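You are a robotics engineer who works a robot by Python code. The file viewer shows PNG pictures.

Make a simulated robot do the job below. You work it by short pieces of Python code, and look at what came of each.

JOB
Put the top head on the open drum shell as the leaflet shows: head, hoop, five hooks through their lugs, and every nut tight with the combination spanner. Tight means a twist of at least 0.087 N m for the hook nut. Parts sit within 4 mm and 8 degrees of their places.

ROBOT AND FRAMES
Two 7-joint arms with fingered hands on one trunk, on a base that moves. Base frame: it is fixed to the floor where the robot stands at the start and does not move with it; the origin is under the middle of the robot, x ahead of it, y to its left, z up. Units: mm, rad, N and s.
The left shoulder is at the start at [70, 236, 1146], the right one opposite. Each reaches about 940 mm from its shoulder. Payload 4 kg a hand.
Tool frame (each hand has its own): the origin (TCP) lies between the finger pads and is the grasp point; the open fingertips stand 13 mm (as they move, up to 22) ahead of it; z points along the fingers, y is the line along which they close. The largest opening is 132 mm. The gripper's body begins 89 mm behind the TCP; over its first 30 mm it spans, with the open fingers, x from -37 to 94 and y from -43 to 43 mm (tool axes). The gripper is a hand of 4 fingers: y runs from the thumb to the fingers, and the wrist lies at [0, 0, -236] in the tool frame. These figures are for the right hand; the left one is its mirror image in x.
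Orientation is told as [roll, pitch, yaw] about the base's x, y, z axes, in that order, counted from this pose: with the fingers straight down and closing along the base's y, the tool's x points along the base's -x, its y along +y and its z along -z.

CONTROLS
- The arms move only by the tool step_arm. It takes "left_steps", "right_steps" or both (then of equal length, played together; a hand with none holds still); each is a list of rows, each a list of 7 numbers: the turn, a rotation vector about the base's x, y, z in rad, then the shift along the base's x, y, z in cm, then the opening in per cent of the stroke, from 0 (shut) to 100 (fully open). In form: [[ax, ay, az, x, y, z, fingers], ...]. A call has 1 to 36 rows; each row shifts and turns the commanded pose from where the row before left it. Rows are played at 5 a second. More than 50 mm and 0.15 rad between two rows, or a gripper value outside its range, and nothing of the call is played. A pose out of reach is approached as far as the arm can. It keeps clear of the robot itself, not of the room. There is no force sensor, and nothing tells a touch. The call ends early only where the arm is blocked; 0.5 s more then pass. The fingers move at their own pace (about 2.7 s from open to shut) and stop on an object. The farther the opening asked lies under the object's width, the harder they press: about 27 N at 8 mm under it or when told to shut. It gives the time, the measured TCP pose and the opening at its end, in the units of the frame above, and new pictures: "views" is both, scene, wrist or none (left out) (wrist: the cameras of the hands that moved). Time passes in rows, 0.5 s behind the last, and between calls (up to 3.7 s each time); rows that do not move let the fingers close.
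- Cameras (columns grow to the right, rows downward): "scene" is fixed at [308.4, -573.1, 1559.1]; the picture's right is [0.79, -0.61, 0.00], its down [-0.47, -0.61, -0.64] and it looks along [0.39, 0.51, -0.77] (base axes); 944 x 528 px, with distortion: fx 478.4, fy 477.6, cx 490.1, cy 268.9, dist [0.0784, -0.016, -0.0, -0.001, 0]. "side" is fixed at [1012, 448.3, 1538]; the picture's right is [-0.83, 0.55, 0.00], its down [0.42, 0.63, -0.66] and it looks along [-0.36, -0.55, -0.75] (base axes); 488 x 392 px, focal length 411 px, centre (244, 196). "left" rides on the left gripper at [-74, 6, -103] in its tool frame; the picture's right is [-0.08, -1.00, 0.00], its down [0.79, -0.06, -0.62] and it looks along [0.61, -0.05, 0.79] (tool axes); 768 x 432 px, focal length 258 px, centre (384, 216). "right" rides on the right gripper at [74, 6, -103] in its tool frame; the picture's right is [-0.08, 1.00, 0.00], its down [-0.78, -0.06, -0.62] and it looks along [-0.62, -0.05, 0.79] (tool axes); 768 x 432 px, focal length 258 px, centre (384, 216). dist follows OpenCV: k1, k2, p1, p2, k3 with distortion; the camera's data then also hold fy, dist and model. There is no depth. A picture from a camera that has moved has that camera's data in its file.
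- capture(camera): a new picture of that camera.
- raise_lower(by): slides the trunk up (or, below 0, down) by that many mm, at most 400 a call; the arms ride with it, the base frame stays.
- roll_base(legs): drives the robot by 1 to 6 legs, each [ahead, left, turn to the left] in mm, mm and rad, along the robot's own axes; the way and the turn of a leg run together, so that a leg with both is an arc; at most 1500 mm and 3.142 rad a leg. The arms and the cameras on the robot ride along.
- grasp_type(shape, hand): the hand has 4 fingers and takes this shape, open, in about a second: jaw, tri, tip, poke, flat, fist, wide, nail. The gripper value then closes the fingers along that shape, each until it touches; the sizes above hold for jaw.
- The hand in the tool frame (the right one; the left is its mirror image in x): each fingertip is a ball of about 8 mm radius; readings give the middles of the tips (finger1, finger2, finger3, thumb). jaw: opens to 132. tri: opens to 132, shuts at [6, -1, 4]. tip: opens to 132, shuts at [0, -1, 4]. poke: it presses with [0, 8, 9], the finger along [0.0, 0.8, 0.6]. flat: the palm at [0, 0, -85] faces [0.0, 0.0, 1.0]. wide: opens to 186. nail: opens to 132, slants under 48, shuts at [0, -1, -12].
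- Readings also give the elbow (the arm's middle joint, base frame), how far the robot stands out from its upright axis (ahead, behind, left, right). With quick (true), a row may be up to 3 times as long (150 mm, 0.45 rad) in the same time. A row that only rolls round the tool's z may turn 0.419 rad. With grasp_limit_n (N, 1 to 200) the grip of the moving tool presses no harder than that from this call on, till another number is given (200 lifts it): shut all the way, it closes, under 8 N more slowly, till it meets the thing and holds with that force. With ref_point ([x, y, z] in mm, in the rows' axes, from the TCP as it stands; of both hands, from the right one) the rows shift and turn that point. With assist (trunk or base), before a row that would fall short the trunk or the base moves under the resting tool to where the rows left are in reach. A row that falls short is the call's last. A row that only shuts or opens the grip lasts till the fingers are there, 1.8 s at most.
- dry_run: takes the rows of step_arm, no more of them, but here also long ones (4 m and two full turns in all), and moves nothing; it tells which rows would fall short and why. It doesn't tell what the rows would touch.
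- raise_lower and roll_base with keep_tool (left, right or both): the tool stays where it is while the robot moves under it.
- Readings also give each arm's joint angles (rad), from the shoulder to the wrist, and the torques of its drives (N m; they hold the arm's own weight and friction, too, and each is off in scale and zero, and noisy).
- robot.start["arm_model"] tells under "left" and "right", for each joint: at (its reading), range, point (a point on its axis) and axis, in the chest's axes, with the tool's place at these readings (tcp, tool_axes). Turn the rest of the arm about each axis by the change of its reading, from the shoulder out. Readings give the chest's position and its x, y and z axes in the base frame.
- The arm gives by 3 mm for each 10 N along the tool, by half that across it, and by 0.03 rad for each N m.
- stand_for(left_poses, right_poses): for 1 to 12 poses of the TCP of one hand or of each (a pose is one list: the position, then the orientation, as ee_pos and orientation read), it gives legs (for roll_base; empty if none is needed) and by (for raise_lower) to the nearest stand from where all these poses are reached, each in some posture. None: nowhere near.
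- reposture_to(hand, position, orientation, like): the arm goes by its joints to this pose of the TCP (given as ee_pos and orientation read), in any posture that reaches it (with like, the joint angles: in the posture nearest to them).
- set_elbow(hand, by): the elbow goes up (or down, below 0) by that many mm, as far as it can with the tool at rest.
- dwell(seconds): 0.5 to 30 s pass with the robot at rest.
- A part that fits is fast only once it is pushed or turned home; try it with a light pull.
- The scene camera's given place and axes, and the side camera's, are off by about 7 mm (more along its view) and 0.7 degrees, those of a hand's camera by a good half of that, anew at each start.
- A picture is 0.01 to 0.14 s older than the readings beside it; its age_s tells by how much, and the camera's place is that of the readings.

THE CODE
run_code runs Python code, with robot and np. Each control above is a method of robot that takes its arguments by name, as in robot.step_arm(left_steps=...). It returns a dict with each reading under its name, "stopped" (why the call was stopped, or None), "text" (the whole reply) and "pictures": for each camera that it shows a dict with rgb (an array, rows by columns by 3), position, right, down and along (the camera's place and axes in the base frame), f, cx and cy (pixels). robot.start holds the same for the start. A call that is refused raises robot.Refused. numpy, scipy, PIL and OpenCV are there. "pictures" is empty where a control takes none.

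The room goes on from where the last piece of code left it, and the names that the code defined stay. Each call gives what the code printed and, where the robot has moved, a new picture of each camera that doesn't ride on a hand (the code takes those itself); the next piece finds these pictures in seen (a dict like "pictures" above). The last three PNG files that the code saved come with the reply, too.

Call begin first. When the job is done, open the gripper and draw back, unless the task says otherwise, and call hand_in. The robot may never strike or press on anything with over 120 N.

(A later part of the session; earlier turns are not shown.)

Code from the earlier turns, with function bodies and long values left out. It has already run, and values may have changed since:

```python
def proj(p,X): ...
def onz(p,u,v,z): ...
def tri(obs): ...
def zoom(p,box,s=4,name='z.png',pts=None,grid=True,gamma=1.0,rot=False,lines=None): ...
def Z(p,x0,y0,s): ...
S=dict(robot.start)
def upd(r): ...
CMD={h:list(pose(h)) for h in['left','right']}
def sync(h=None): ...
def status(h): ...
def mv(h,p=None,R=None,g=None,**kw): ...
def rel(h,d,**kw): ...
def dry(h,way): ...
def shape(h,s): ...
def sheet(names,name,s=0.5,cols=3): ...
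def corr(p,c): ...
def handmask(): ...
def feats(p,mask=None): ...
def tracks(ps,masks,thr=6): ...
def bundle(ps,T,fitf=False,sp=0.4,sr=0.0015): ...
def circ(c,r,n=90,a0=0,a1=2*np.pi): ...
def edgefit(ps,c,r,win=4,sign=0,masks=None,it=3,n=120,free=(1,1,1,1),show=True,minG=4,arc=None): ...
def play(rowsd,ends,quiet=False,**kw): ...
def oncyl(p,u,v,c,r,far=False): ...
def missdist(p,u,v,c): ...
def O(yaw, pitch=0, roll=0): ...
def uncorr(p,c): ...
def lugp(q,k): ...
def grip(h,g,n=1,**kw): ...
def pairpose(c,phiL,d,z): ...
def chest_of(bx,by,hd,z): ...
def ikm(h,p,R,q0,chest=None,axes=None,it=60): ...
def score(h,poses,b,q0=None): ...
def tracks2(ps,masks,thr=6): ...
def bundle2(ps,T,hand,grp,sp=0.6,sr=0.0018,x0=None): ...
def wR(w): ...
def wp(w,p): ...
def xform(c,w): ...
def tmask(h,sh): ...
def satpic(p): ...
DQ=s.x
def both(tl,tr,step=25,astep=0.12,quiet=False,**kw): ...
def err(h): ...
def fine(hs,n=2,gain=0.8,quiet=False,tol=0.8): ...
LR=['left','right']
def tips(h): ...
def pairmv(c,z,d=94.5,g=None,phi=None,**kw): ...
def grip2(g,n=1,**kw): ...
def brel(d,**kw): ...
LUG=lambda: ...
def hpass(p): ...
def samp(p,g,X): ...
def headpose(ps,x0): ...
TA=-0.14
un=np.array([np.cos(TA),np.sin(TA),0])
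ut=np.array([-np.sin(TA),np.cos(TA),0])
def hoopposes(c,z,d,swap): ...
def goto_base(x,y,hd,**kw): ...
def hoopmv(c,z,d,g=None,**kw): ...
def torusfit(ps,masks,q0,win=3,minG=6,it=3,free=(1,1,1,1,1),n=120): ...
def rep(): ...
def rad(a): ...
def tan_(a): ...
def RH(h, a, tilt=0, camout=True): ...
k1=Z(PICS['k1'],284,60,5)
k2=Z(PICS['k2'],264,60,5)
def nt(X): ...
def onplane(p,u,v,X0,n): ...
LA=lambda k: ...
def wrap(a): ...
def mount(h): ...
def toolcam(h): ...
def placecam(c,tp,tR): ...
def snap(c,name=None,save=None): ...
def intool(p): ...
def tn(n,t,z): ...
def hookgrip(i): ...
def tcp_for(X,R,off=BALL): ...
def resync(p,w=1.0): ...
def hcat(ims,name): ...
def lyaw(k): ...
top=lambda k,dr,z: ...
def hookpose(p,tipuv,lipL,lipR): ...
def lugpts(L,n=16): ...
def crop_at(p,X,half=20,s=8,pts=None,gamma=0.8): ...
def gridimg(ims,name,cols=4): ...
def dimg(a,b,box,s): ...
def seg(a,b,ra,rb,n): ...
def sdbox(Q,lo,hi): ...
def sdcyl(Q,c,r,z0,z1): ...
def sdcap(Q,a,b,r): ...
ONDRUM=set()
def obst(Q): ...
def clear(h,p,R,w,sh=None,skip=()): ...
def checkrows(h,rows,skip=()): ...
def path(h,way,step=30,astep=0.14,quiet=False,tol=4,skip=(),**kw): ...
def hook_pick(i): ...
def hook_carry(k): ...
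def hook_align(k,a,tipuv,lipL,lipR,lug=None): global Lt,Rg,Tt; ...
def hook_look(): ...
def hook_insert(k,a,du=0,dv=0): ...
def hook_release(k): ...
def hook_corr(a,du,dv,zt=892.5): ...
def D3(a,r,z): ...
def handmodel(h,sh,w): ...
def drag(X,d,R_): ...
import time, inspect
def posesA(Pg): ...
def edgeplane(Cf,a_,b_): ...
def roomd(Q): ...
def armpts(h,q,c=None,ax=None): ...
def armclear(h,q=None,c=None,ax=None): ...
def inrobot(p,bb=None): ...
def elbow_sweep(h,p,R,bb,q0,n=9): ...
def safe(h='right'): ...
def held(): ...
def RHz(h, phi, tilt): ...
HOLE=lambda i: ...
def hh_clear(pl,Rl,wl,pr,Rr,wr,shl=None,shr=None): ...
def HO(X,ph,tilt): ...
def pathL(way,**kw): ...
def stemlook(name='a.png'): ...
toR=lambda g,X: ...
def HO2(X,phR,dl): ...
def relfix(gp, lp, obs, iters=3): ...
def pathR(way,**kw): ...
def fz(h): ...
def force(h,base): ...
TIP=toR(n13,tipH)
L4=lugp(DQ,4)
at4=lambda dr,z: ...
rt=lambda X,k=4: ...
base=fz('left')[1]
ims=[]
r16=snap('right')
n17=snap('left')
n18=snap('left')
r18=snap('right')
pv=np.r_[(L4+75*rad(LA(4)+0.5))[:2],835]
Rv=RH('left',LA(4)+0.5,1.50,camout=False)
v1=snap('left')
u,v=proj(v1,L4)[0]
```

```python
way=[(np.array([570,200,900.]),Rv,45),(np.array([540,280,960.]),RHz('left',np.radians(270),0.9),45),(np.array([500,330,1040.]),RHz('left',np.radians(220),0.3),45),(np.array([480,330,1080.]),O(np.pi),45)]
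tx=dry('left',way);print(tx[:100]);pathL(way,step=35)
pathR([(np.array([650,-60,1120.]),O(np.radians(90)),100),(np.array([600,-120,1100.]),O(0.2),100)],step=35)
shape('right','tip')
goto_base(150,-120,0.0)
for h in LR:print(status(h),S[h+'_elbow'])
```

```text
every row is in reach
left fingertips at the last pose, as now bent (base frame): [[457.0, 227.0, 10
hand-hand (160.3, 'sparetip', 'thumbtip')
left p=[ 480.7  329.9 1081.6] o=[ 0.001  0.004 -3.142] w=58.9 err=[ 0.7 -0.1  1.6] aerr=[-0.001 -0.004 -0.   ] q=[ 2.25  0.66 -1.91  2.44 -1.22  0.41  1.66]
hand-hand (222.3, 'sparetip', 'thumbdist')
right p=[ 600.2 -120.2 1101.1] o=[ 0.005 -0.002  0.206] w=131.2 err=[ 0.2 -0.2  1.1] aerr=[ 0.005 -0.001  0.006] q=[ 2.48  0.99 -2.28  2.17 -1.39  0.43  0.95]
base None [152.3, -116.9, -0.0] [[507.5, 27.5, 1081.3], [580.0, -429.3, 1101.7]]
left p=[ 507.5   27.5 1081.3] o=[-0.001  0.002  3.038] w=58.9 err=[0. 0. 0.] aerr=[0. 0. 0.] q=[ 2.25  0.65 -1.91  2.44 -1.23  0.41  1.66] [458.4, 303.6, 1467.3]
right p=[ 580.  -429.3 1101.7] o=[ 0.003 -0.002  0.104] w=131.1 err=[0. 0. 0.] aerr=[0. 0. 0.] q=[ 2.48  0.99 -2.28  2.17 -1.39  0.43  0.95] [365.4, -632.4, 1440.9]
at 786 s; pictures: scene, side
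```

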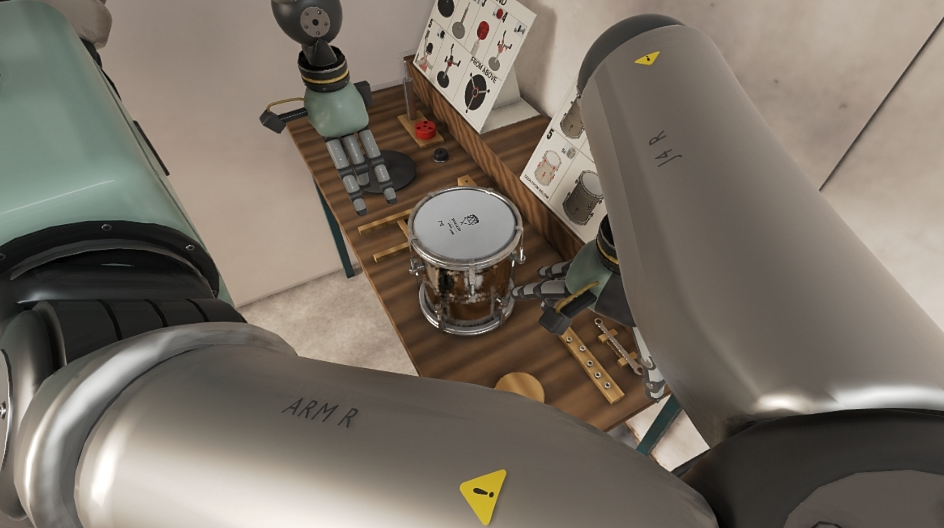

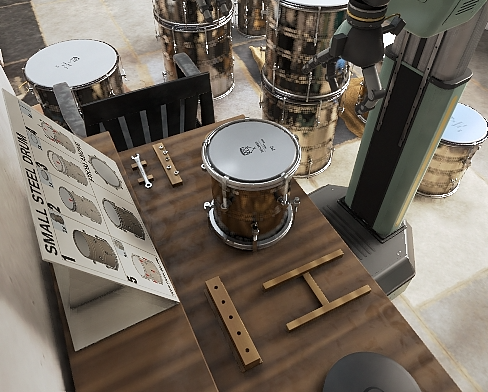

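```python
mv('left',np.array([450,170,1100.]),O(np.pi),quiet=True)
r=upd(robot.raise_lower(by=-90));sync()
pathR([(np.array([700,-335,900.]),O(TA),100),(np.array([770,-335,800.]),O(TA),100)],step=35);robot.dwell(seconds=0.5)
k1=snap('right','k1');zoom(k1,(200,0,580,230),3.5,'a.png',gamma=0.7)
Rk=RH('right',np.pi+TA,0.6)
pathR([(np.array([715,-330,790.]),Rk,100)],step=25);robot.dwell(seconds=0.5)
k2=snap('right','k2');zoom(k2,(200,80,580,260),3.5,'b.png',gamma=0.7)
```

```text
MSG ['left hand out of reach, approached as far as the arm can: row 2 (row 2: joint 4, 5 at its end (1 is at the shoulder); short by 7.0 mm and 0.0 rad)']
STOPPED None
left p=[ 492.2   67.6 1086.4] o=[0.001 0.003 3.067] w=58.9 err=[-15.3  40.1   5.1] aerr=[-0.002 -0.001  0.029] q=[ 2.08  0.84 -1.67  2.52 -1.45  0.42  1.62]
Traceback (most recent call last):
  File "code189", line 1, in <module>
    mv('left',np.array([450,170,1100.]),O(np.pi),quiet=True)
    ~~^^^^^^^^^^^^^^^^^^^^^^^^^^^^^^^^^^^^^^^^^^^^^^^^^^^^^^
  File "code5", line 65, in mv
    def mv(h,p=None,R=None,g=None,**kw): return path(h,[(p,R,g)],**kw)
                                                ~~~~^^^^^^^^^^^^^^^^^^
  File "code63", line 69, in path
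    return play({h:rows},{h:e},quiet,**kw)
  File "code12", line 11, in play
    raise Stop()
Stop
at 787 s; pictures: scene, side
```

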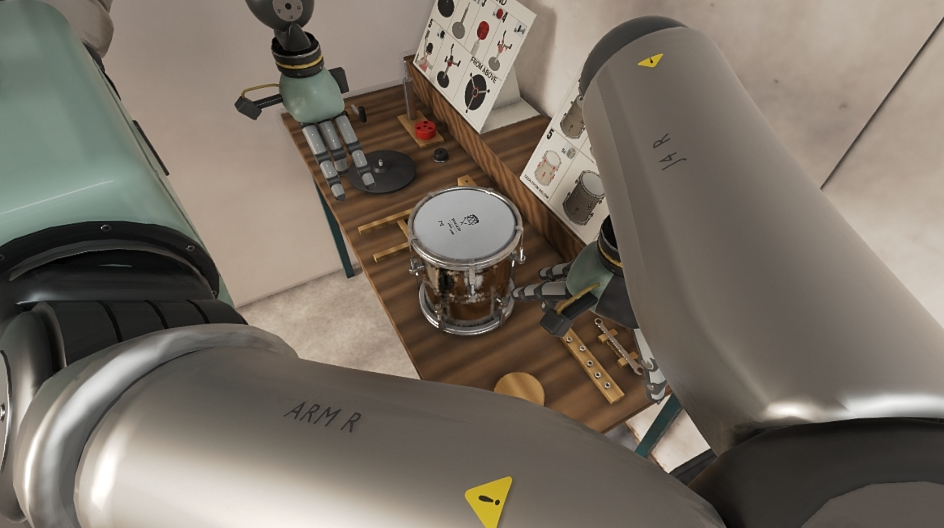

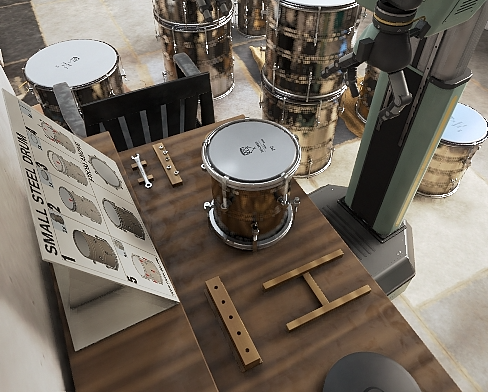

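```python
path('left',[(np.array([560,120,1090.]),O(np.pi)),(np.array([580,220,1090.]),O(np.pi))],quiet=True)
r=upd(robot.raise_lower(by=-90));sync()
pathR([(np.array([700,-335,900.]),O(TA),100),(np.array([770,-335,800.]),O(TA),100)],step=35);robot.dwell(seconds=0.5)
k1=snap('right','k1');zoom(k1,(200,0,580,230),3.5,'a.png',gamma=0.7)
Rk=RH('right',np.pi+TA,0.6)
pathR([(np.array([715,-330,790.]),Rk,100)],step=25);robot.dwell(seconds=0.5)
k2=snap('right','k2');zoom(k2,(200,80,580,260),3.5,'b.png',gamma=0.7)
```

```text
hand-hand (358.3, 'sparetip', 'sparetip')
right p=[ 768.9 -332.5  798.2] o=[-0.003  0.003 -0.14 ] w=131.1 err=[-1.1  2.5 -1.8] aerr=[-0.003  0.003  0.   ] q=[ 1.75  0.43 -2.19  1.33 -1.08  0.28  1.06]
hand-hand (368.0, 'sparetip', 'wrist')
right p=[ 714.1 -327.8  787.9] o=[ 0.004 -0.599 -0.147] w=131.1 err=[-0.9  2.2 -2.1] aerr=[ 0.003  0.001 -0.005] q=[ 1.69  0.66 -2.2   2.02 -0.91 -0.74  1.38]
at 795 s; pictures: scene, side, a.png, b.png
```

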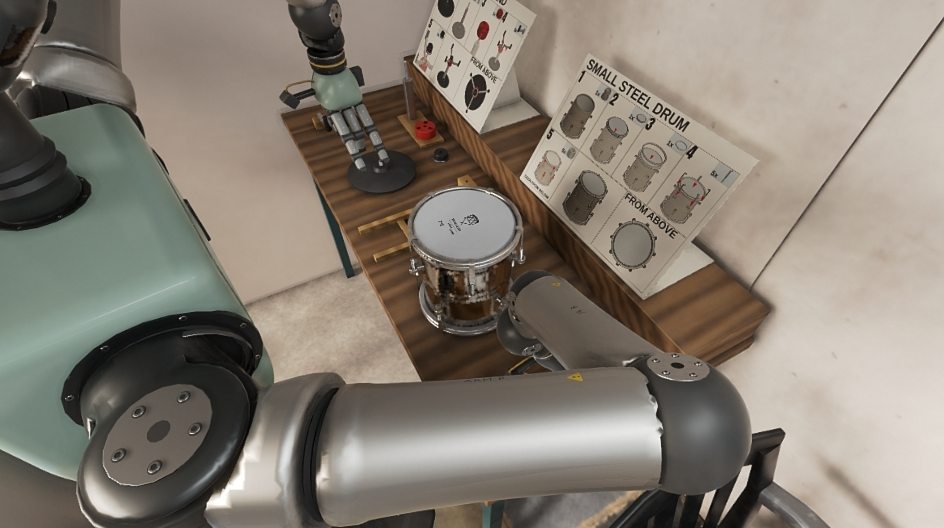

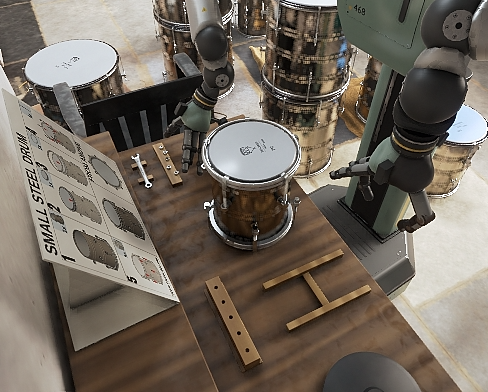

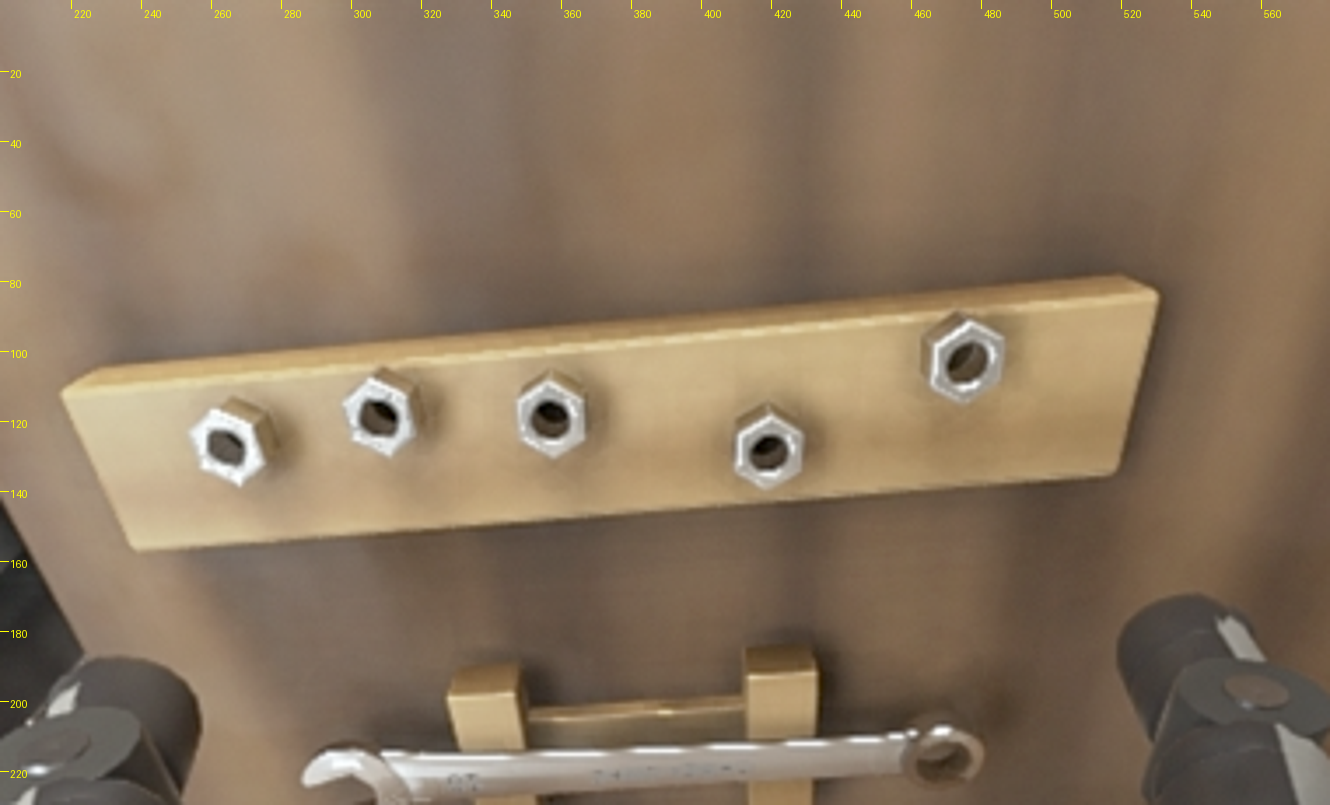

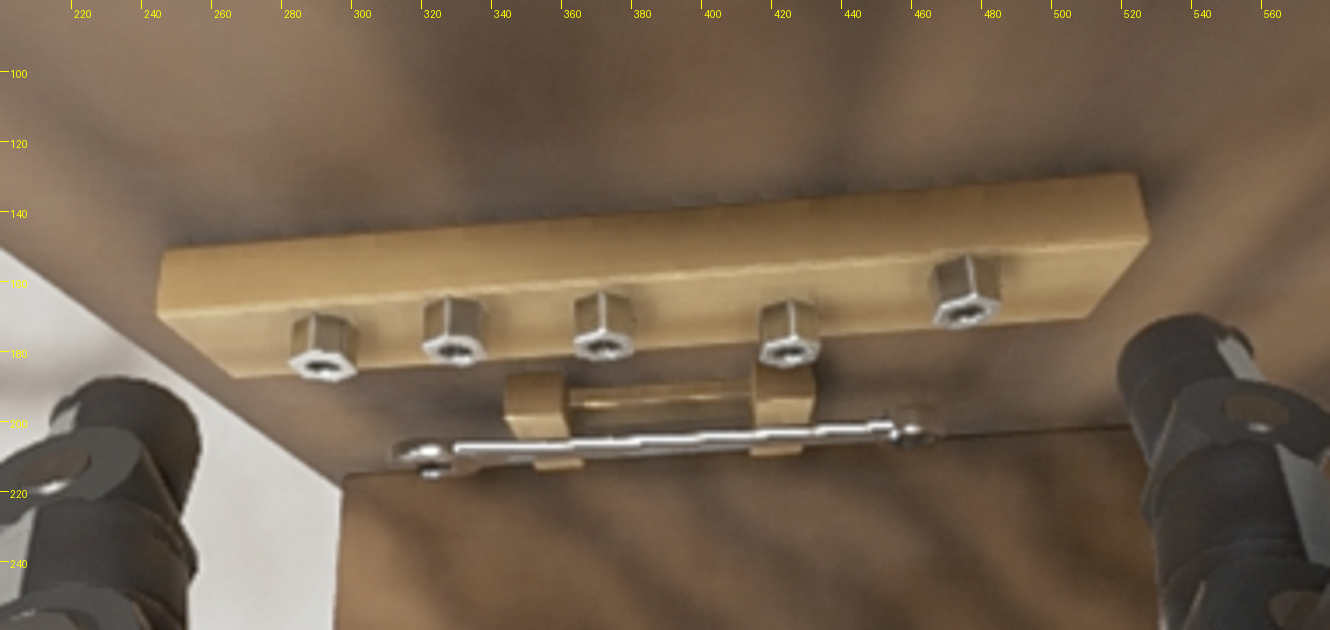

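```python
K1=Z(k1,200,0,3.5);K2=Z(k2,200,80,3.5)
NUT={}
for i,(a_,b_) in enumerate([((968,362),(966,313)),((768,454),(789,352)),((551,419),(604,346)),((378,417),(455,351)),((226,446),(322,367))]):
    X,e=tri([K1(*a_),K2(*b_)]);NUT[i]=X;print(i,X,nt(X),e)
for nm,a_,b_ in[('strip near L',(62,393),(156,317)),('near R',(1159,293),(1150,240)),('far L',(134,550),(232,377)),('far R',(1118,472),(1089,317)),('foot R',(1122,275),(1136,174)),('ring',(943,756),(908,432))]:
    X,e=tri([K1(*a_),K2(*b_)]);print(nm,nt(X),e)
print('nut2 near corner bottom',nt(onplane(*K2(603,291),NUT[2]-5.8*un,un)),'top',nt(onplane(*K2(603,332),NUT[2]-5.8*un,un)))
gridimg([crop_at(k1,NUT[i],16,12,pts=[NUT[i]+5.77*rad(TA+j*np.pi/3) for j in range(6)]) for i in range(5)],'a.png',3)
```

```text
0 [ 744.783 -279.328  762.906] [ 776.474 -172.666  762.906] [array([ 0.5, -0.1]), array([-0.4, -0. ])]
1 [ 752.218 -309.156  762.573] [ 787.999 -201.165  762.573] [array([ 0.7, -0.1]), array([-0.6,  0. ])]
2 [ 740.081 -340.503  762.668] [ 780.355 -233.898  762.668] [array([ 0.6, -0. ]), array([-0.5,  0.1])]
3 [ 734.339 -365.798  762.8  ] [ 778.199 -259.747  762.8  ] [array([ 0.7, -0. ]), array([-0.6,  0.1])]
4 [ 733.518 -390.467  762.863] [ 780.828 -284.289  762.863] [array([0.5, 0. ]), array([-0.4,  0.1])]
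strip near L [ 773.41  -311.181  754.732] [array([0.2, 0. ]), array([-0.2,  0.1])]
near R [ 771.035 -143.594  754.772] [array([ 0.7, -0.2]), array([-0.6, -0.1])]
far L [ 800.204 -311.375  754.34 ] [array([0.1, 0. ]), array([-0.1,  0. ])]
far R [ 797.87  -142.781  754.807] [array([ 0.8, -0.1]), array([-0.6, -0.1])]
foot R [ 770.799 -143.683  742.362] [array([ 1.1, -0.3]), array([-1., -0.])]
ring [ 855.404 -164.423  755.656] [array([-0.1,  0. ]), array([0.1, 0. ])]
nut2 near corner bottom [ 774.555 -232.912  755.127] top [ 774.555 -233.128  762.857]
at 795 s; pictures: a.png
```

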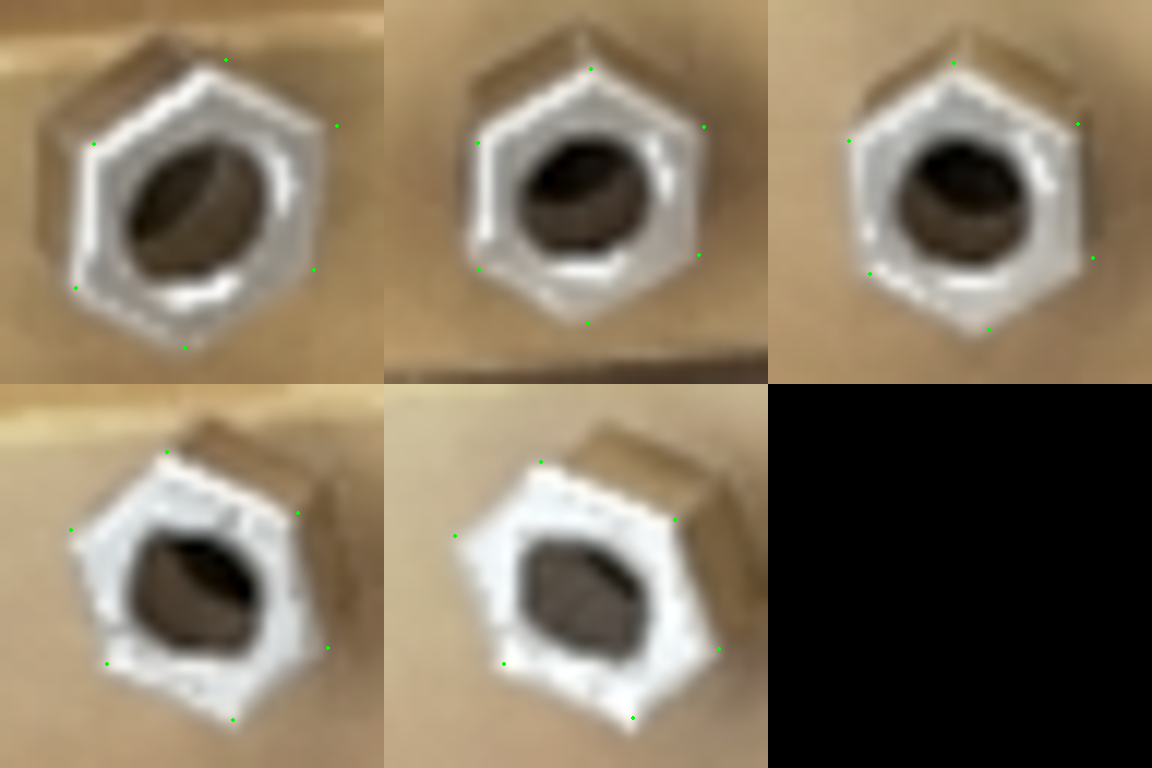

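```python
_obst0=obst if '_obst0' not in globals() else _obst0
def obst(Q):
    D=_obst0(Q);N=np.c_[Q@un,Q@ut,Q[:,2]]
    D['nutrest']=sdbox(N,[771,-312,740],[800,-143,754.7]);D['sprest']=sdbox(N,[832,-292,740],[872,-155,758])
    for i in ONSTRIP:D[f'nut{i}']=sdcyl(Q,NUT[i],5.8,754,762.8)
    return D
ONSTRIP={0,1,2,3,4}
RN=O(TA+np.radians(120))
pathR([(np.array([735,-320,830.]),O(TA),100),(np.r_[NUT[1][:2],810],RN,100)],step=30,quiet=True)
shape('right','nail');grip('right',13,8)
TN=np.r_[NUT[1][:2],0]+1.0*RN[:,1]
print([clear('right',TN+[0,0,754],RN,w,skip=[('','nutrest'),('tip','nut1'),('dist','nut1')]) for w in(17,6)])
mv('right',TN+[0,0,772],RN,step=15);robot.dwell(seconds=0.5)
k3=snap('right');resync(k3,0.7)
zoom(k3,(324,130,444,250),7,'a.png',gamma=0.7,pts=[NUT[1]+5.77*rad(TA+j*np.pi/3) for j in range(6)])
```

```text
hand-hand (368.8, 'sparetip', 'box')
[(8.4, 'sparetip', 'block'), (2.8, 'sparetip', 'table')]
clr (8.7, 'sparetip', 'block', 2)
right p=[ 751.5 -310.8  771.4] o=[-0.002  0.     1.954] w=17.3 err=[ 0.2 -1.3 -0.6] aerr=[ 0.001 -0.002 -0.   ] q=[ 1.71  0.4  -2.21  1.38 -1.01  0.22 -0.95]
at 807 s; pictures: scene, side, a.png
```

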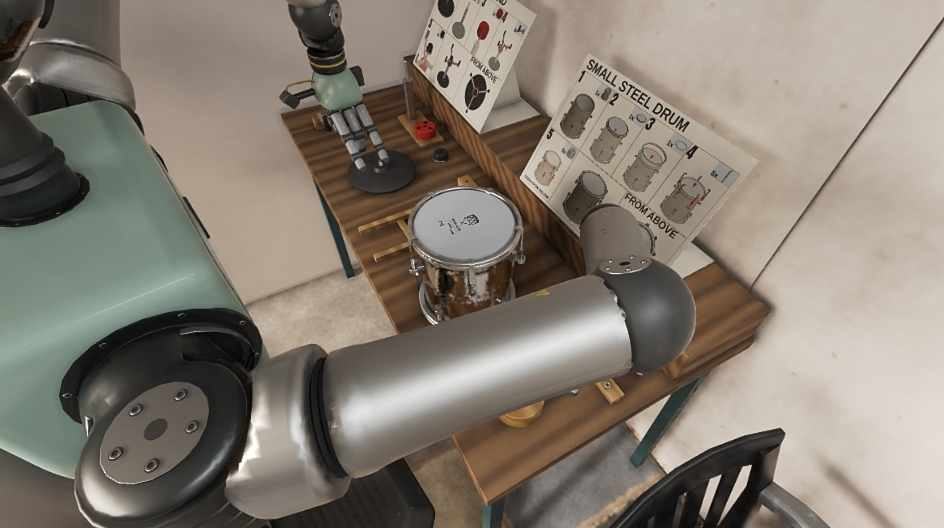

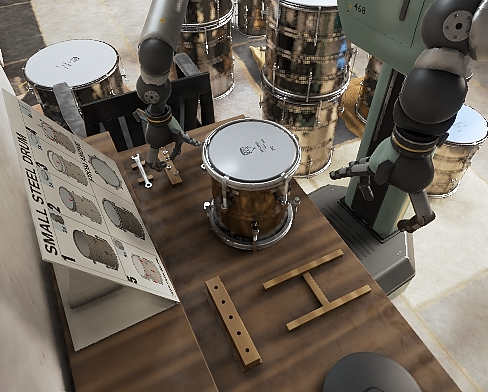

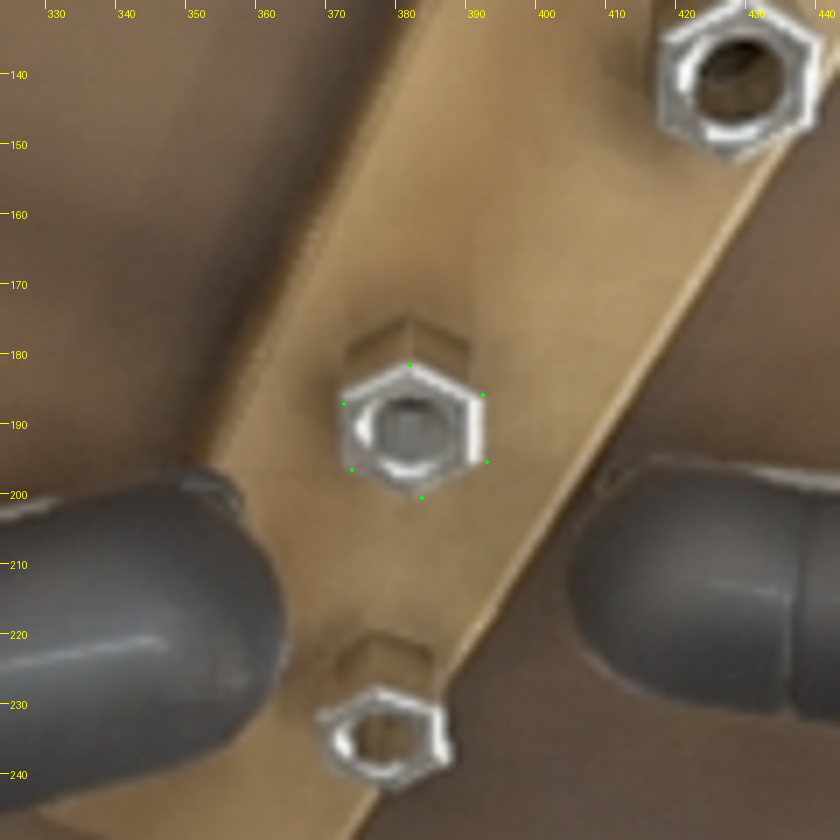

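```python
skn=[('','nut'),('spare','table')]
base=None;ims=[]
for z in(760,755,753.5,752.5,751.5):
    mv('right',TN+[0,0,z],RN,step=5,quiet=True,skip=skn);k4=snap('right')
    if base is None:base=fz('right')[1]
    F=force('right',base);print(z,np.round(k4['tp']-TN,1),F)
    if F[2]>2.2:break
ims.append(zoom(k4,(344,170,424,250),6,None,gamma=0.7))
grip('right',0,4,grasp_limit_n=5);k5=snap('right');print(S['right_grip_width'],S['right_fingertips'][1::2]);ims.append(zoom(k5,(344,170,424,250),6,None,gamma=0.7))
rel('right',[0,0,16],step=8,quiet=True,skip=skn);k6=snap('right');print(S['right_grip_width'],S['right_fingertips'][1::2]);ims.append(zoom(k6,(344,170,424,250),6,None,gamma=0.7))
hcat(ims,'a.png')
```

```text
760 [  0.3  -1.5 760.2] [-0. -0. -0.]
755 [  1.   -0.3 754.8] [ 2.1  0.5 -2.4]
753.5 [  0.6  -0.6 752.6] [ 0.5  0.6 -0.6]
752.5 [  0.3   0.2 751.7] [ 1.2  0.2 -1.6]
751.5 [  0.1  -1.2 751.4] [ 0.9  1.3 -0.5]
6.8 [[-0.1, 10.7, -10.5], [-0.1, -14.0, -12.9]]
5.9 [[-0.1, 10.7, -10.5], [-0.1, -14.0, -12.9]]
at 813 s; pictures: scene, side, a.png
```

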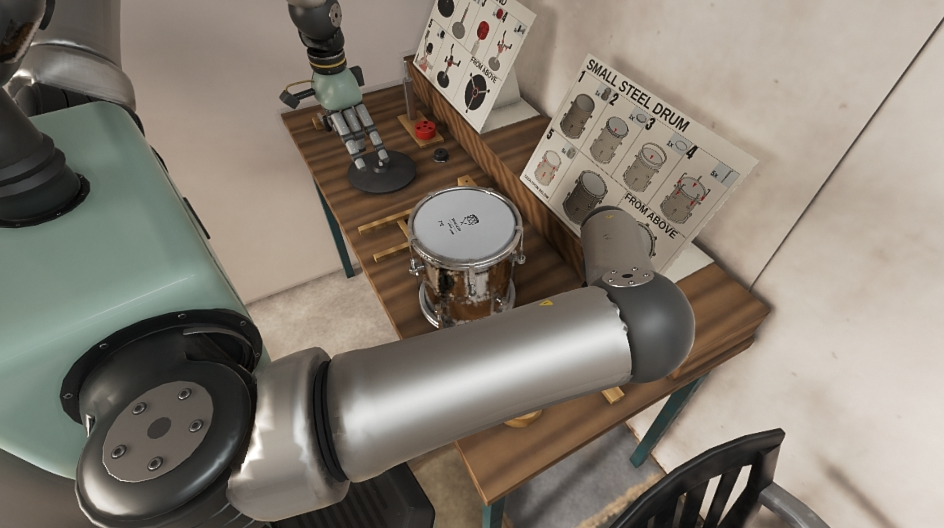

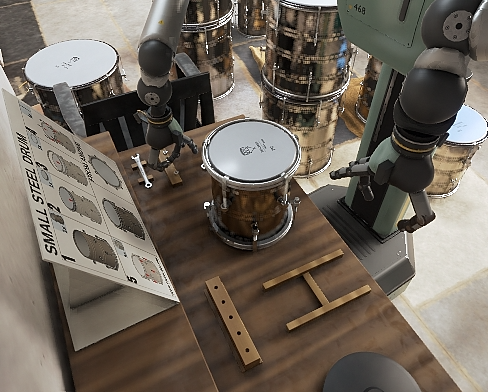

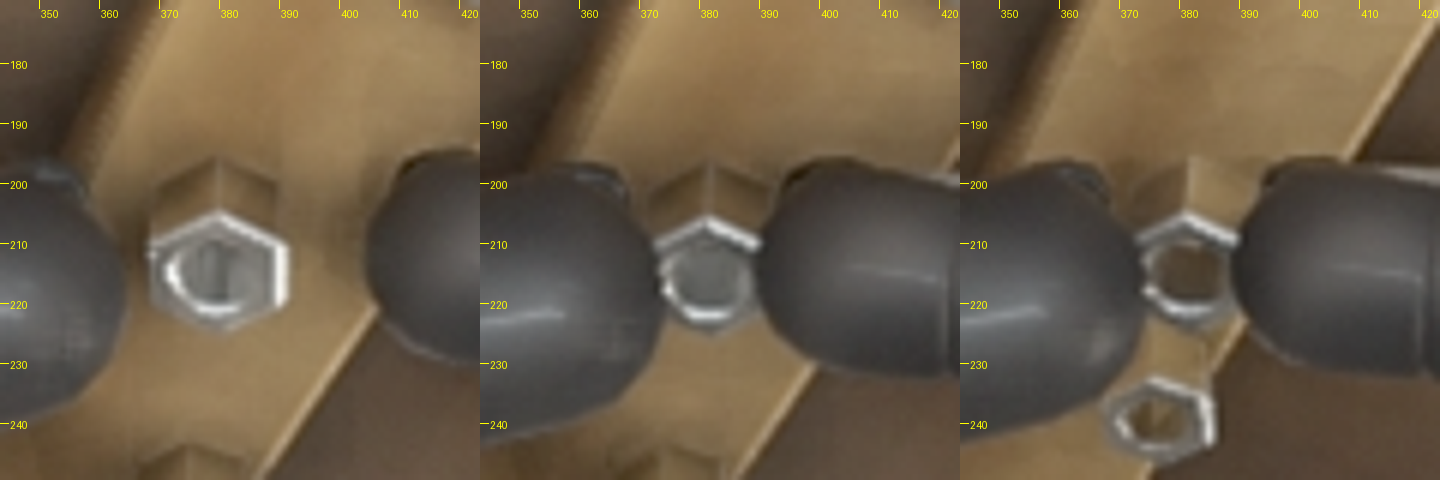

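```python
ONSTRIP.discard(1)
BLK=np.array([589,-314,780.]);RB=RHz('right',TA,np.radians(72))
pB=BLK+[0,0,7.0]+7*RB[:,2]*[1,1,0]
way=[(CMD['right'][0]+[0,0,40],None),(np.array([660,-314,825.]),O(TA+np.pi)),(pB+[0,0,30],RHz('right',TA,0.6)),(pB+[0,0,12],RB)]
tx=dry('right',way);print(tx[:300],clear('right',pB,RB,6,skip=[('tip','block'),('dist','block')]))
if tx.startswith('every'):
    pathR(way,step=20,astep=0.1);robot.dwell(seconds=0.5)
    k7=snap('right');resync(k7,0.6);print(S['right_grip_width'],S['right_elbow'])
    zoom(k7,(284,130,484,310),4,'a.png',gamma=0.7,pts=circ(BLK,44,24))
```

```text
right hand would fall short: row 4 (row 4: joint 3, 5 at its end (1 is at the shoulder); short by 13.0 mm and 0.489 rad; another posture of the arm reaches the last pose; with assist the robot looks for a place from which the rows are in reach)
right fingertips at the last pose, as now bent (base fr (3.9, 'thumb', 'block')
at 813 s; pictures: scene, side
```

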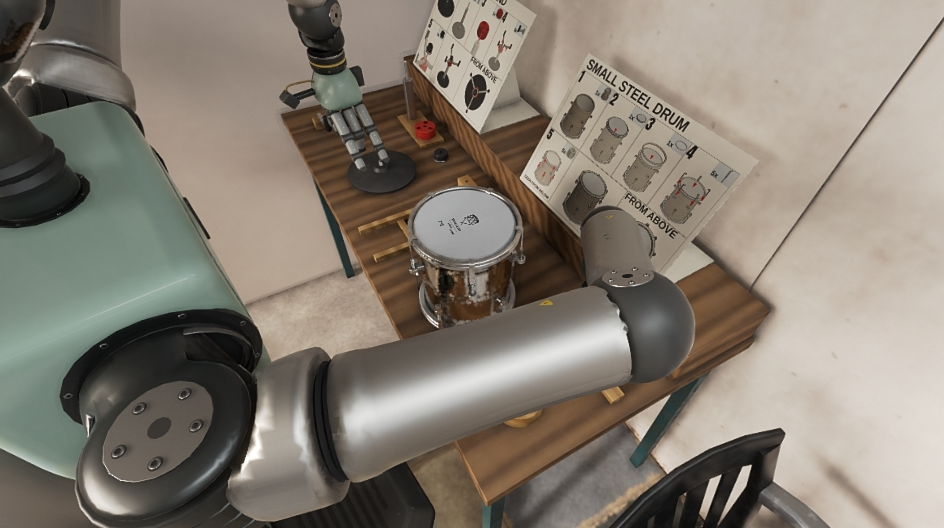

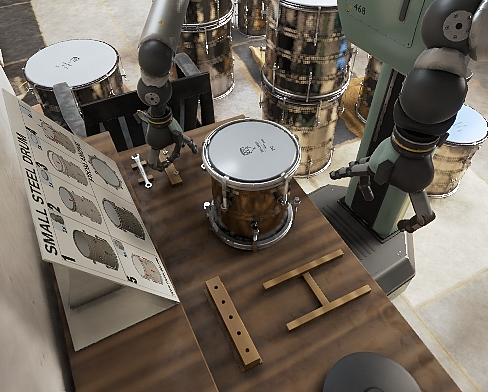

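```python
NC=np.array([0,-1.5,-7.0])
def lugpose(h,k,dphi,camup=True,z=866,tilt=1.5708):
    R=RH(h,LA(k)+np.radians(dphi),tilt,camout=not camup);X=np.r_[lugp(DQ,k)[:2],z];return X-R@NC,R
for k in(0,1):
  for up in(True,False):
    print(k,up,[(d,clear('right',*lugpose('right',k,d,up),7,'nail',skip=[('tip','lug%d'%k),('tip','hook%d'%k),('dist','lug%d'%k)])) for d in(-40,-30,-15,0,15,30,40)])
t0=time.time()
for bb in[(152,-117,0,1190),(50,-117,0,1150),(0,-150,0,1150),(50,-150,0.2,1100),(50,-50,-0.2,1100),(0,-100,0,1050)]:
    out=[]
    for ph,q7 in[(-8,-2.3),(20,-2.5),(45,2.5),(70,2.3)]:
        R=RHz('right',np.radians(ph),1.26);p=BLK+[0,0,7]
        out.append((ph,*[(float(m),j) for m,j in score('right',[(p,R)],bb,np.array([1.2,0.7,-2,2,0,-0.8,q7]))]))
    s0=score('right',[(np.r_[NUT[1][:2],752],RN)],bb)
    l1=score('right',[lugpose('right',1,d) for d in(-30,0,30)],bb,np.array([0.7,0.6,-1.9,1.7,0.8,0,2.3]))
    l0=score('right',[lugpose('right',0,d,False) for d in(-30,0,30)],bb,np.array([0.7,0.6,-1.9,1.7,0.8,0,0.8]))
    f=lambda l:[(float(m),j) for m,j in l]
    print(bb,out,'strip',f(s0),'l1',f(l1),'l0',f(l0))
```

```text
0 True [(-40, (3.4, 'thumbdist', 'shell')), (-30, (6.5, 'thumbdist', 'hook0')), (-15, (6.5, 'thumbdist', 'hook0')), (0, (6.5, 'thumbdist', 'hook0')), (15, (0.5, 'sparedist', 'low0')), (30, (-10.2, 'sparetip', 'shell')), (40, (-24.4, 'sparetip', 'shell'))]
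0 False [(-40, (-24.4, 'sparetip', 'shell')), (-30, (-10.2, 'sparetip', 'shell')), (-15, (0.5, 'sparedist', 'low4')), (0, (6.5, 'thumbdist', 'hook0')), (15, (6.5, 'thumbdist', 'hook0')), (30, (6.5, 'thumbdist', 'hook0')), (40, (3.4, 'thumbdist', 'shell'))]
1 True [(-40, (3.4, 'thumbdist', 'shell')), (-30, (6.5, 'thumbdist', 'hook1')), (-15, (6.5, 'thumbdist', 'hook1')), (0, (6.5, 'thumbdist', 'hook1')), (15, (0.5, 'sparedist', 'low1')), (30, (-10.2, 'sparetip', 'shell')), (40, (-24.4, 'sparetip', 'shell'))]
1 False [(-40, (-24.4, 'sparetip', 'shell')), (-30, (-10.2, 'sparetip', 'shell')), (-15, (0.5, 'sparedist', 'low0')), (0, (6.5, 'thumbdist', 'hook1')), (15, (-6.3, 'cam', 'block')), (30, (-12.9, 'cam', 'block')), (40, (-7.1, 'cam', 'block'))]
(152, -117, 0, 1190) [(-8, (-0.04, 6)), (20, (-1.05, 7)), (45, (0.43, 4)), (70, (0.56, 7))] strip [(0.4, 3)] l1 [(0.37, 4), (0.48, 4), (0.5, 7)] l0 [(-0.54, 2), (0.12, 2), (0.49, 4)]
(50, -117, 0, 1150) [(-8, (0.26, 6)), (20, (-0.72, 7)), (45, (0.36, 7)), (70, (0.42, 7))] strip [(0.28, 3)] l1 [(0.47, 4), (0.38, 7), (0.4, 7)] l0 [(-0.57, 2), (0.09, 2), (0.52, 4)]
(0, -150, 0, 1150) [(-8, (0.24, 3)), (20, (-0.52, 7)), (45, (0.31, 7)), (70, (0.39, 7))] strip [(-0.44, 3)] l1 [(0.62, 4), (0.37, 7), (0.44, 7)] l0 [(-0.72, 2), (0.02, 2), (0.5, 2)]
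(50, -150, 0.2, 1100) [(-8, (0.14, 6)), (20, (-0.95, 7)), (45, (0.3, 4)), (70, (0.37, 7))] strip [(0.33, 3)] l1 [(0.25, 4), (0.4, 4), (0.34, 7)] l0 [(-0.57, 2), (0.03, 2), (0.37, 4)]
(50, -50, -0.2, 1100) [(-8, (0.06, 3)), (20, (-0.47, 7)), (45, (0.28, 7)), (70, (0.44, 7))] strip [(-0.27, 3)] l1 [(0.44, 4), (0.32, 7), (0.45, 7)] l0 [(-0.35, 2), (0.16, 2), (0.39, 4)]
(0, -100, 0, 1050) [(-8, (0.25, 4)), (20, (-0.44, 7)), (45, (0.19, 7)), (70, (0.32, 7))] strip [(-0.28, 3)] l1 [(0.37, 4), (0.25, 7), (0.4, 7)] l0 [(-0.49, 2), (0.05, 2), (0.38, 4)]
at 813 s; pictures: none, as the robot has not moved
```

```python
PHB=np.radians(55);RB=RHz('right',PHB,np.radians(72))
pB=BLK+[0,0,7.0]+7*RB[:,2]*[1,1,0]
way=[(CMD['right'][0]+[0,0,40],None),(np.array([690,-330,830.]),O(0.6)),(np.array([620,-325,830.]),O(-0.6)),(pB+[0,0,40],RHz('right',np.radians(105),0.4)),(pB+[0,0,28],RHz('right',np.radians(75),0.8)),(pB+[0,0,12],RB)]
tx=dry('right',way);print(tx[:300],clear('right',pB,RB,6,skip=[('tip','block'),('dist','block')]))
if tx.startswith('every'):
    pathR(way,step=20,astep=0.12);robot.dwell(seconds=0.5)
    k7=snap('right');resync(k7,0.6);print(S['right_grip_width'],S['right_elbow'],armclear('right'))
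    zoom(k7,(284,130,484,310),4,'a.png',gamma=0.7,pts=circ(BLK,44,24))
```

```text
every row is in reach
right fingertips at the last pose, as now bent (base frame): [[665.0, -349.0, 820.0], [595.0, -323.0, 802.0], [656.0, -361.0, 776.0], [574.0, -311.0, 802.0]] (3.9, 'thumb', 'block')
hand-hand (360.8, 'sparetip', 'cam')
clr (13.4, 'thumbtip', 'block', 41)
right p=[ 592.7 -308.2  798.2] o=[-0.006  1.253 -2.192] w=0.0 err=[-0.1  0.3 -0.8] aerr=[-0.002  0.004 -0.005] q=[ 0.92  1.35 -1.96  2.03  0.4   0.25  2.46]
0.0 [296.3, -689.5, 1117.9] (16, 'chair', 17)
at 823 s; pictures: scene, side, a.png
```

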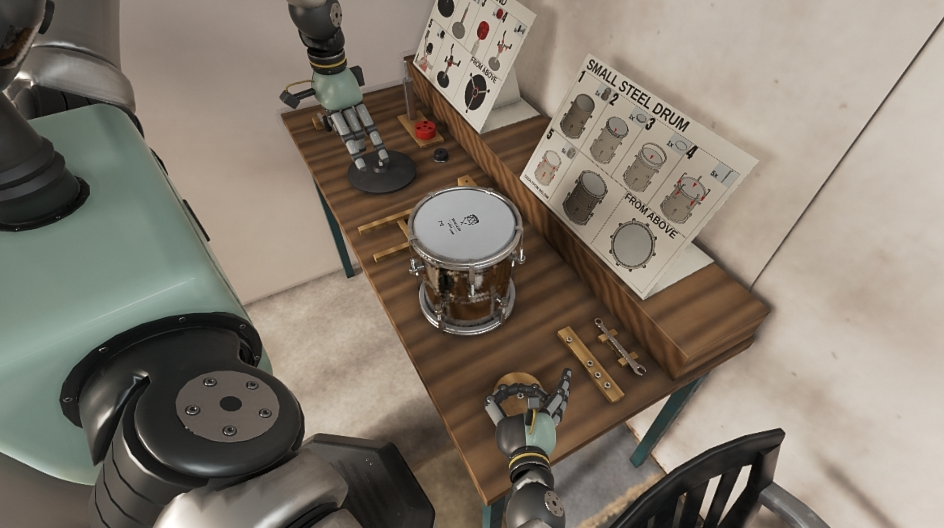

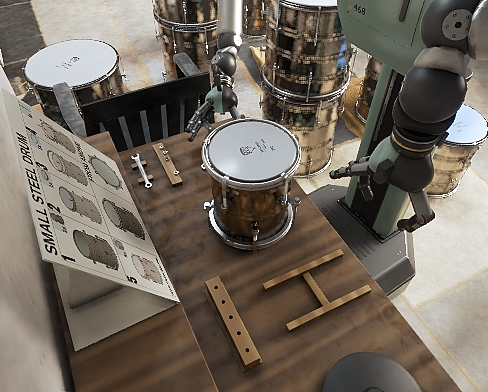

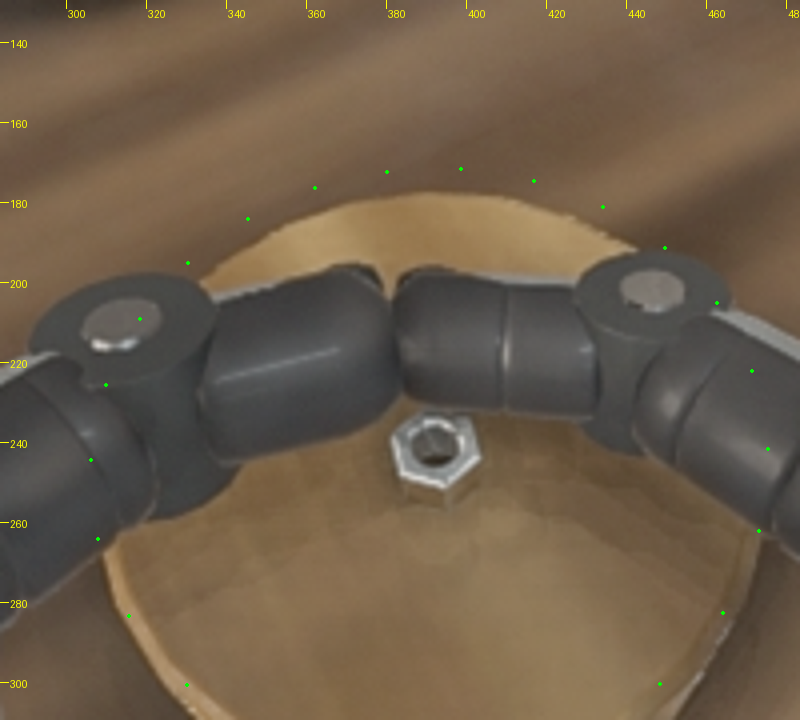

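```python
way=[(pB+[0,0,30],RHz('right',np.radians(75),0.8),15),(pB+[0,0,25],RHz('right',np.radians(95),0.3),15)]
pathR(way,step=20,astep=0.12,quiet=True);robot.dwell(seconds=0.5)
k8=snap('right');resync(k8,0.6);print(status('right'))
X0=onz(k7,392,241.5,786);print(X0)
hcat([crop_at(k7,X0,20,12),crop_at(k8,X0,20,12)],'a.png');print(proj(k7,X0)-20,proj(k8,X0)-20)
```

```text
hand-hand (358.3, 'sparetip', 'cam')
right p=[ 592.2 -308.7  812.9] o=[ 0.004  0.305 -1.481] w=20.1 err=[-0.5 -0.3 -0.3] aerr=[ 0.002 -0.002 -0.   ] q=[ 1.55  0.99 -1.81  2.05 -1.09  0.04  2.52]
[ 585.634 -321.512  786.   ]
[[372.  221.5]] [[353.604 187.312]]
at 826 s; pictures: scene, side, a.png
```

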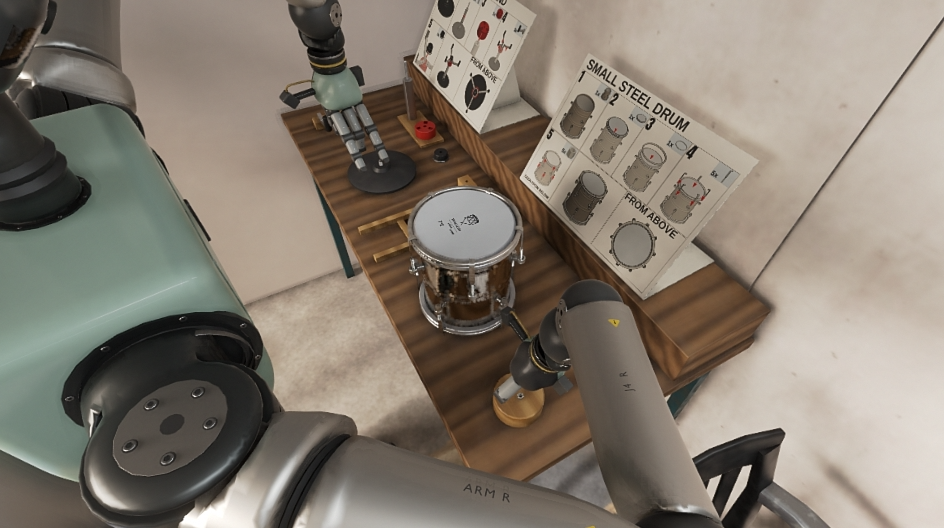

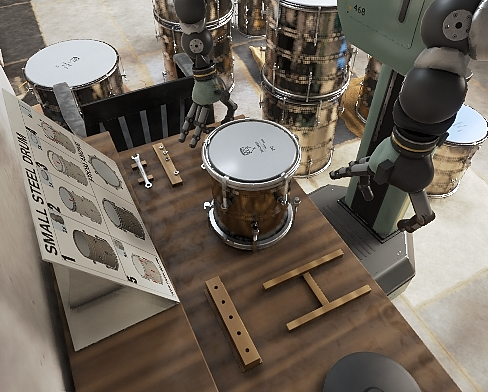

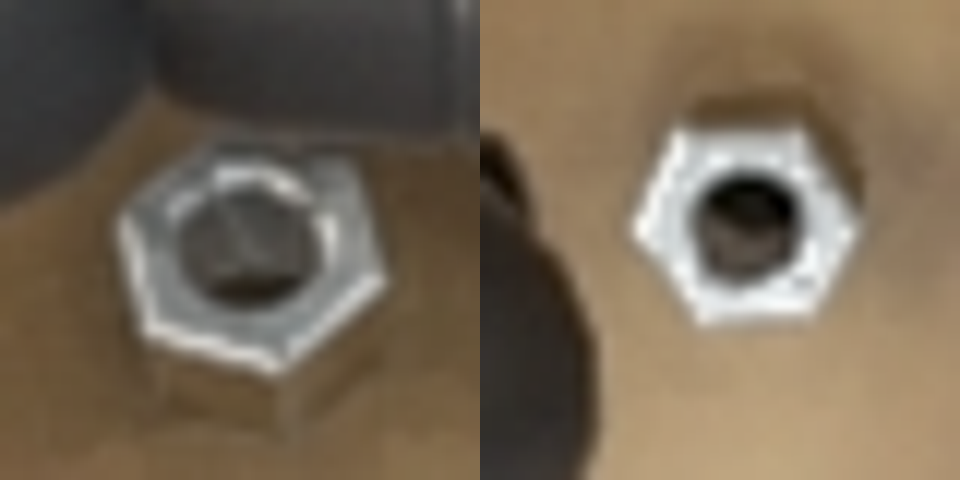

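```python
def CZ(p,X,half,s):
    u,v=proj(p,X)[0];return Z(p,int(u-half),int(v-half),s)
A7=CZ(k7,X0,20,12);A8=CZ(k8,X0,20,12)
NX,e=tri([A7(252,245),A8(267,226)]);print(NX,e)
d_=onz(*A8(382,224),NX[2])-onz(*A8(152,228),NX[2]);ca=np.arctan2(d_[1],d_[0]);print(np.degrees(ca),np.linalg.norm(d_))
ph=ca+np.radians(60);RN2=RHz('right',ph,0.0);print(np.degrees(ph))
TN=np.r_[NX[:2],0]+1.2*RN2[:,1];ZB=NX[2]-8
tx=dry('right',[(TN+[0,0,ZB+15],RN2,13),(TN+[0,0,ZB],RN2,13)]);print(tx[:200])
skb=[('','block')]
def touch(h,T,R,zs,skip,th=2.5):
    base=None
    for z in zs:
        mv(h,T+[0,0,z],R,step=5,quiet=True,skip=skip);a=snap(h)
        if base is None:base=fz(h)[1]
        F=force(h,base);print(round(z,1),np.round(a['tp']-T,1),F)
        if F[2]>th:break
    return a
if tx.startswith('every'):
    mv('right',TN+[0,0,ZB+14],RN2,g=13,step=10,quiet=True,skip=skb);a=snap('right');resync(a,0.7)
    a=touch('right',TN,RN2,ZB+np.array([5,1,-1,-2.5,-3.5,-4.5,-5.5]),skb,3.5);print(status('right'))
    zoom(a,(344,170,424,250),8,'a.png',gamma=0.7)
```

```text
[ 586.331 -320.751  784.601] [array([-0.2,  0.1]), array([0.1, 0.1])]
2.647865916205131 11.624766306730312
62.64786591620513
right hand would fall short: row 1, 2 (row 1: joint 5, 7 at its end (1 is at the shoulder); short by 7.0 mm and 0.192 rad; another posture of the arm reaches the last pose; with assist the robot looks
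at 826 s; pictures: scene, side
```

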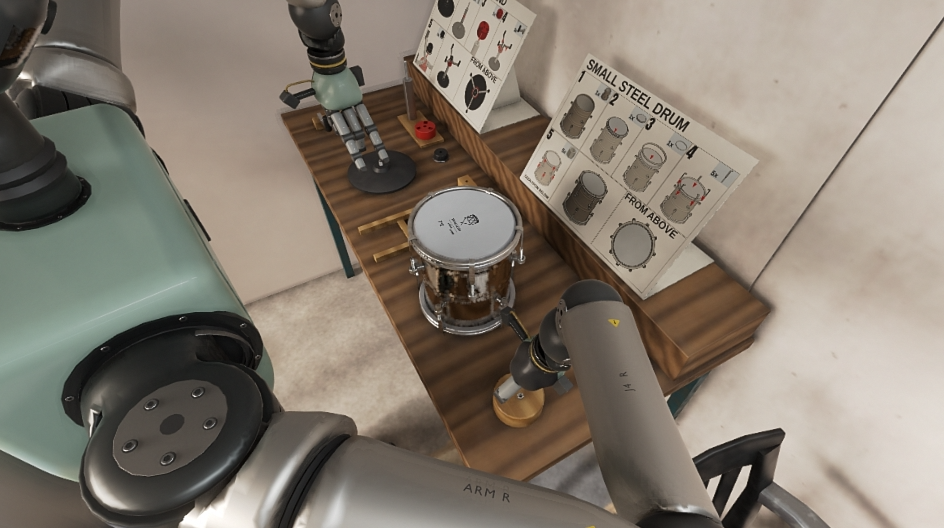

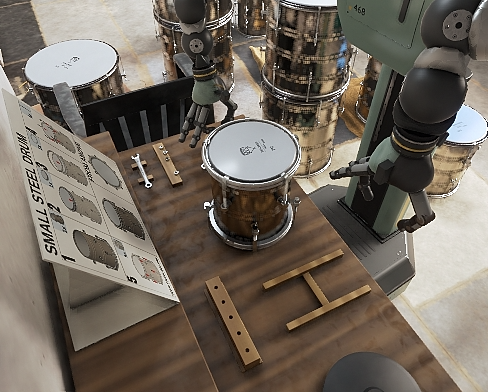

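```python
ph=ca+np.radians(120);RN2=RHz('right',ph,0.0)
TN=np.r_[NX[:2],0]+1.2*RN2[:,1]
mv('right',TN+[0,0,ZB+14],RN2,g=13,step=10,quiet=True,skip=skb);a=snap('right');resync(a,0.7)
a=touch('right',TN,RN2,ZB+np.array([5,1,-1,-2.5,-3.5,-4.5,-5.5]),skb,3.5);print(status('right'))
zoom(a,(344,170,424,250),8,'a.png',gamma=0.7)
```

```text
781.6 [ -0.6   1.  781.3] [-0. -0. -0.]
777.6 [  0.3  -0.7 777.4] [-0.8 -1.8  3.1]
775.6 [ -1.3  -1.  775.4] [-0.6 -1.5  1. ]
774.1 [ -0.5  -1.2 774.5] [-0.2 -1.7  1.1]
773.1 [ -1.    0.4 773. ] [-0.5 -1.5  1.3]
772.1 [ -0.6   0.3 772.5] [-0.6 -0.8  3.9]
right p=[ 585.7 -320.4  771.7] o=[ 0.004  0.003 -0.998] w=17.5 err=[-1.6 -0.3 -0.4] aerr=[ 0.005 -0.002  0.003] q=[ 1.56  0.75 -1.93  2.02 -1.24 -0.17  2.24]
at 832 s; pictures: scene, side, a.png
```

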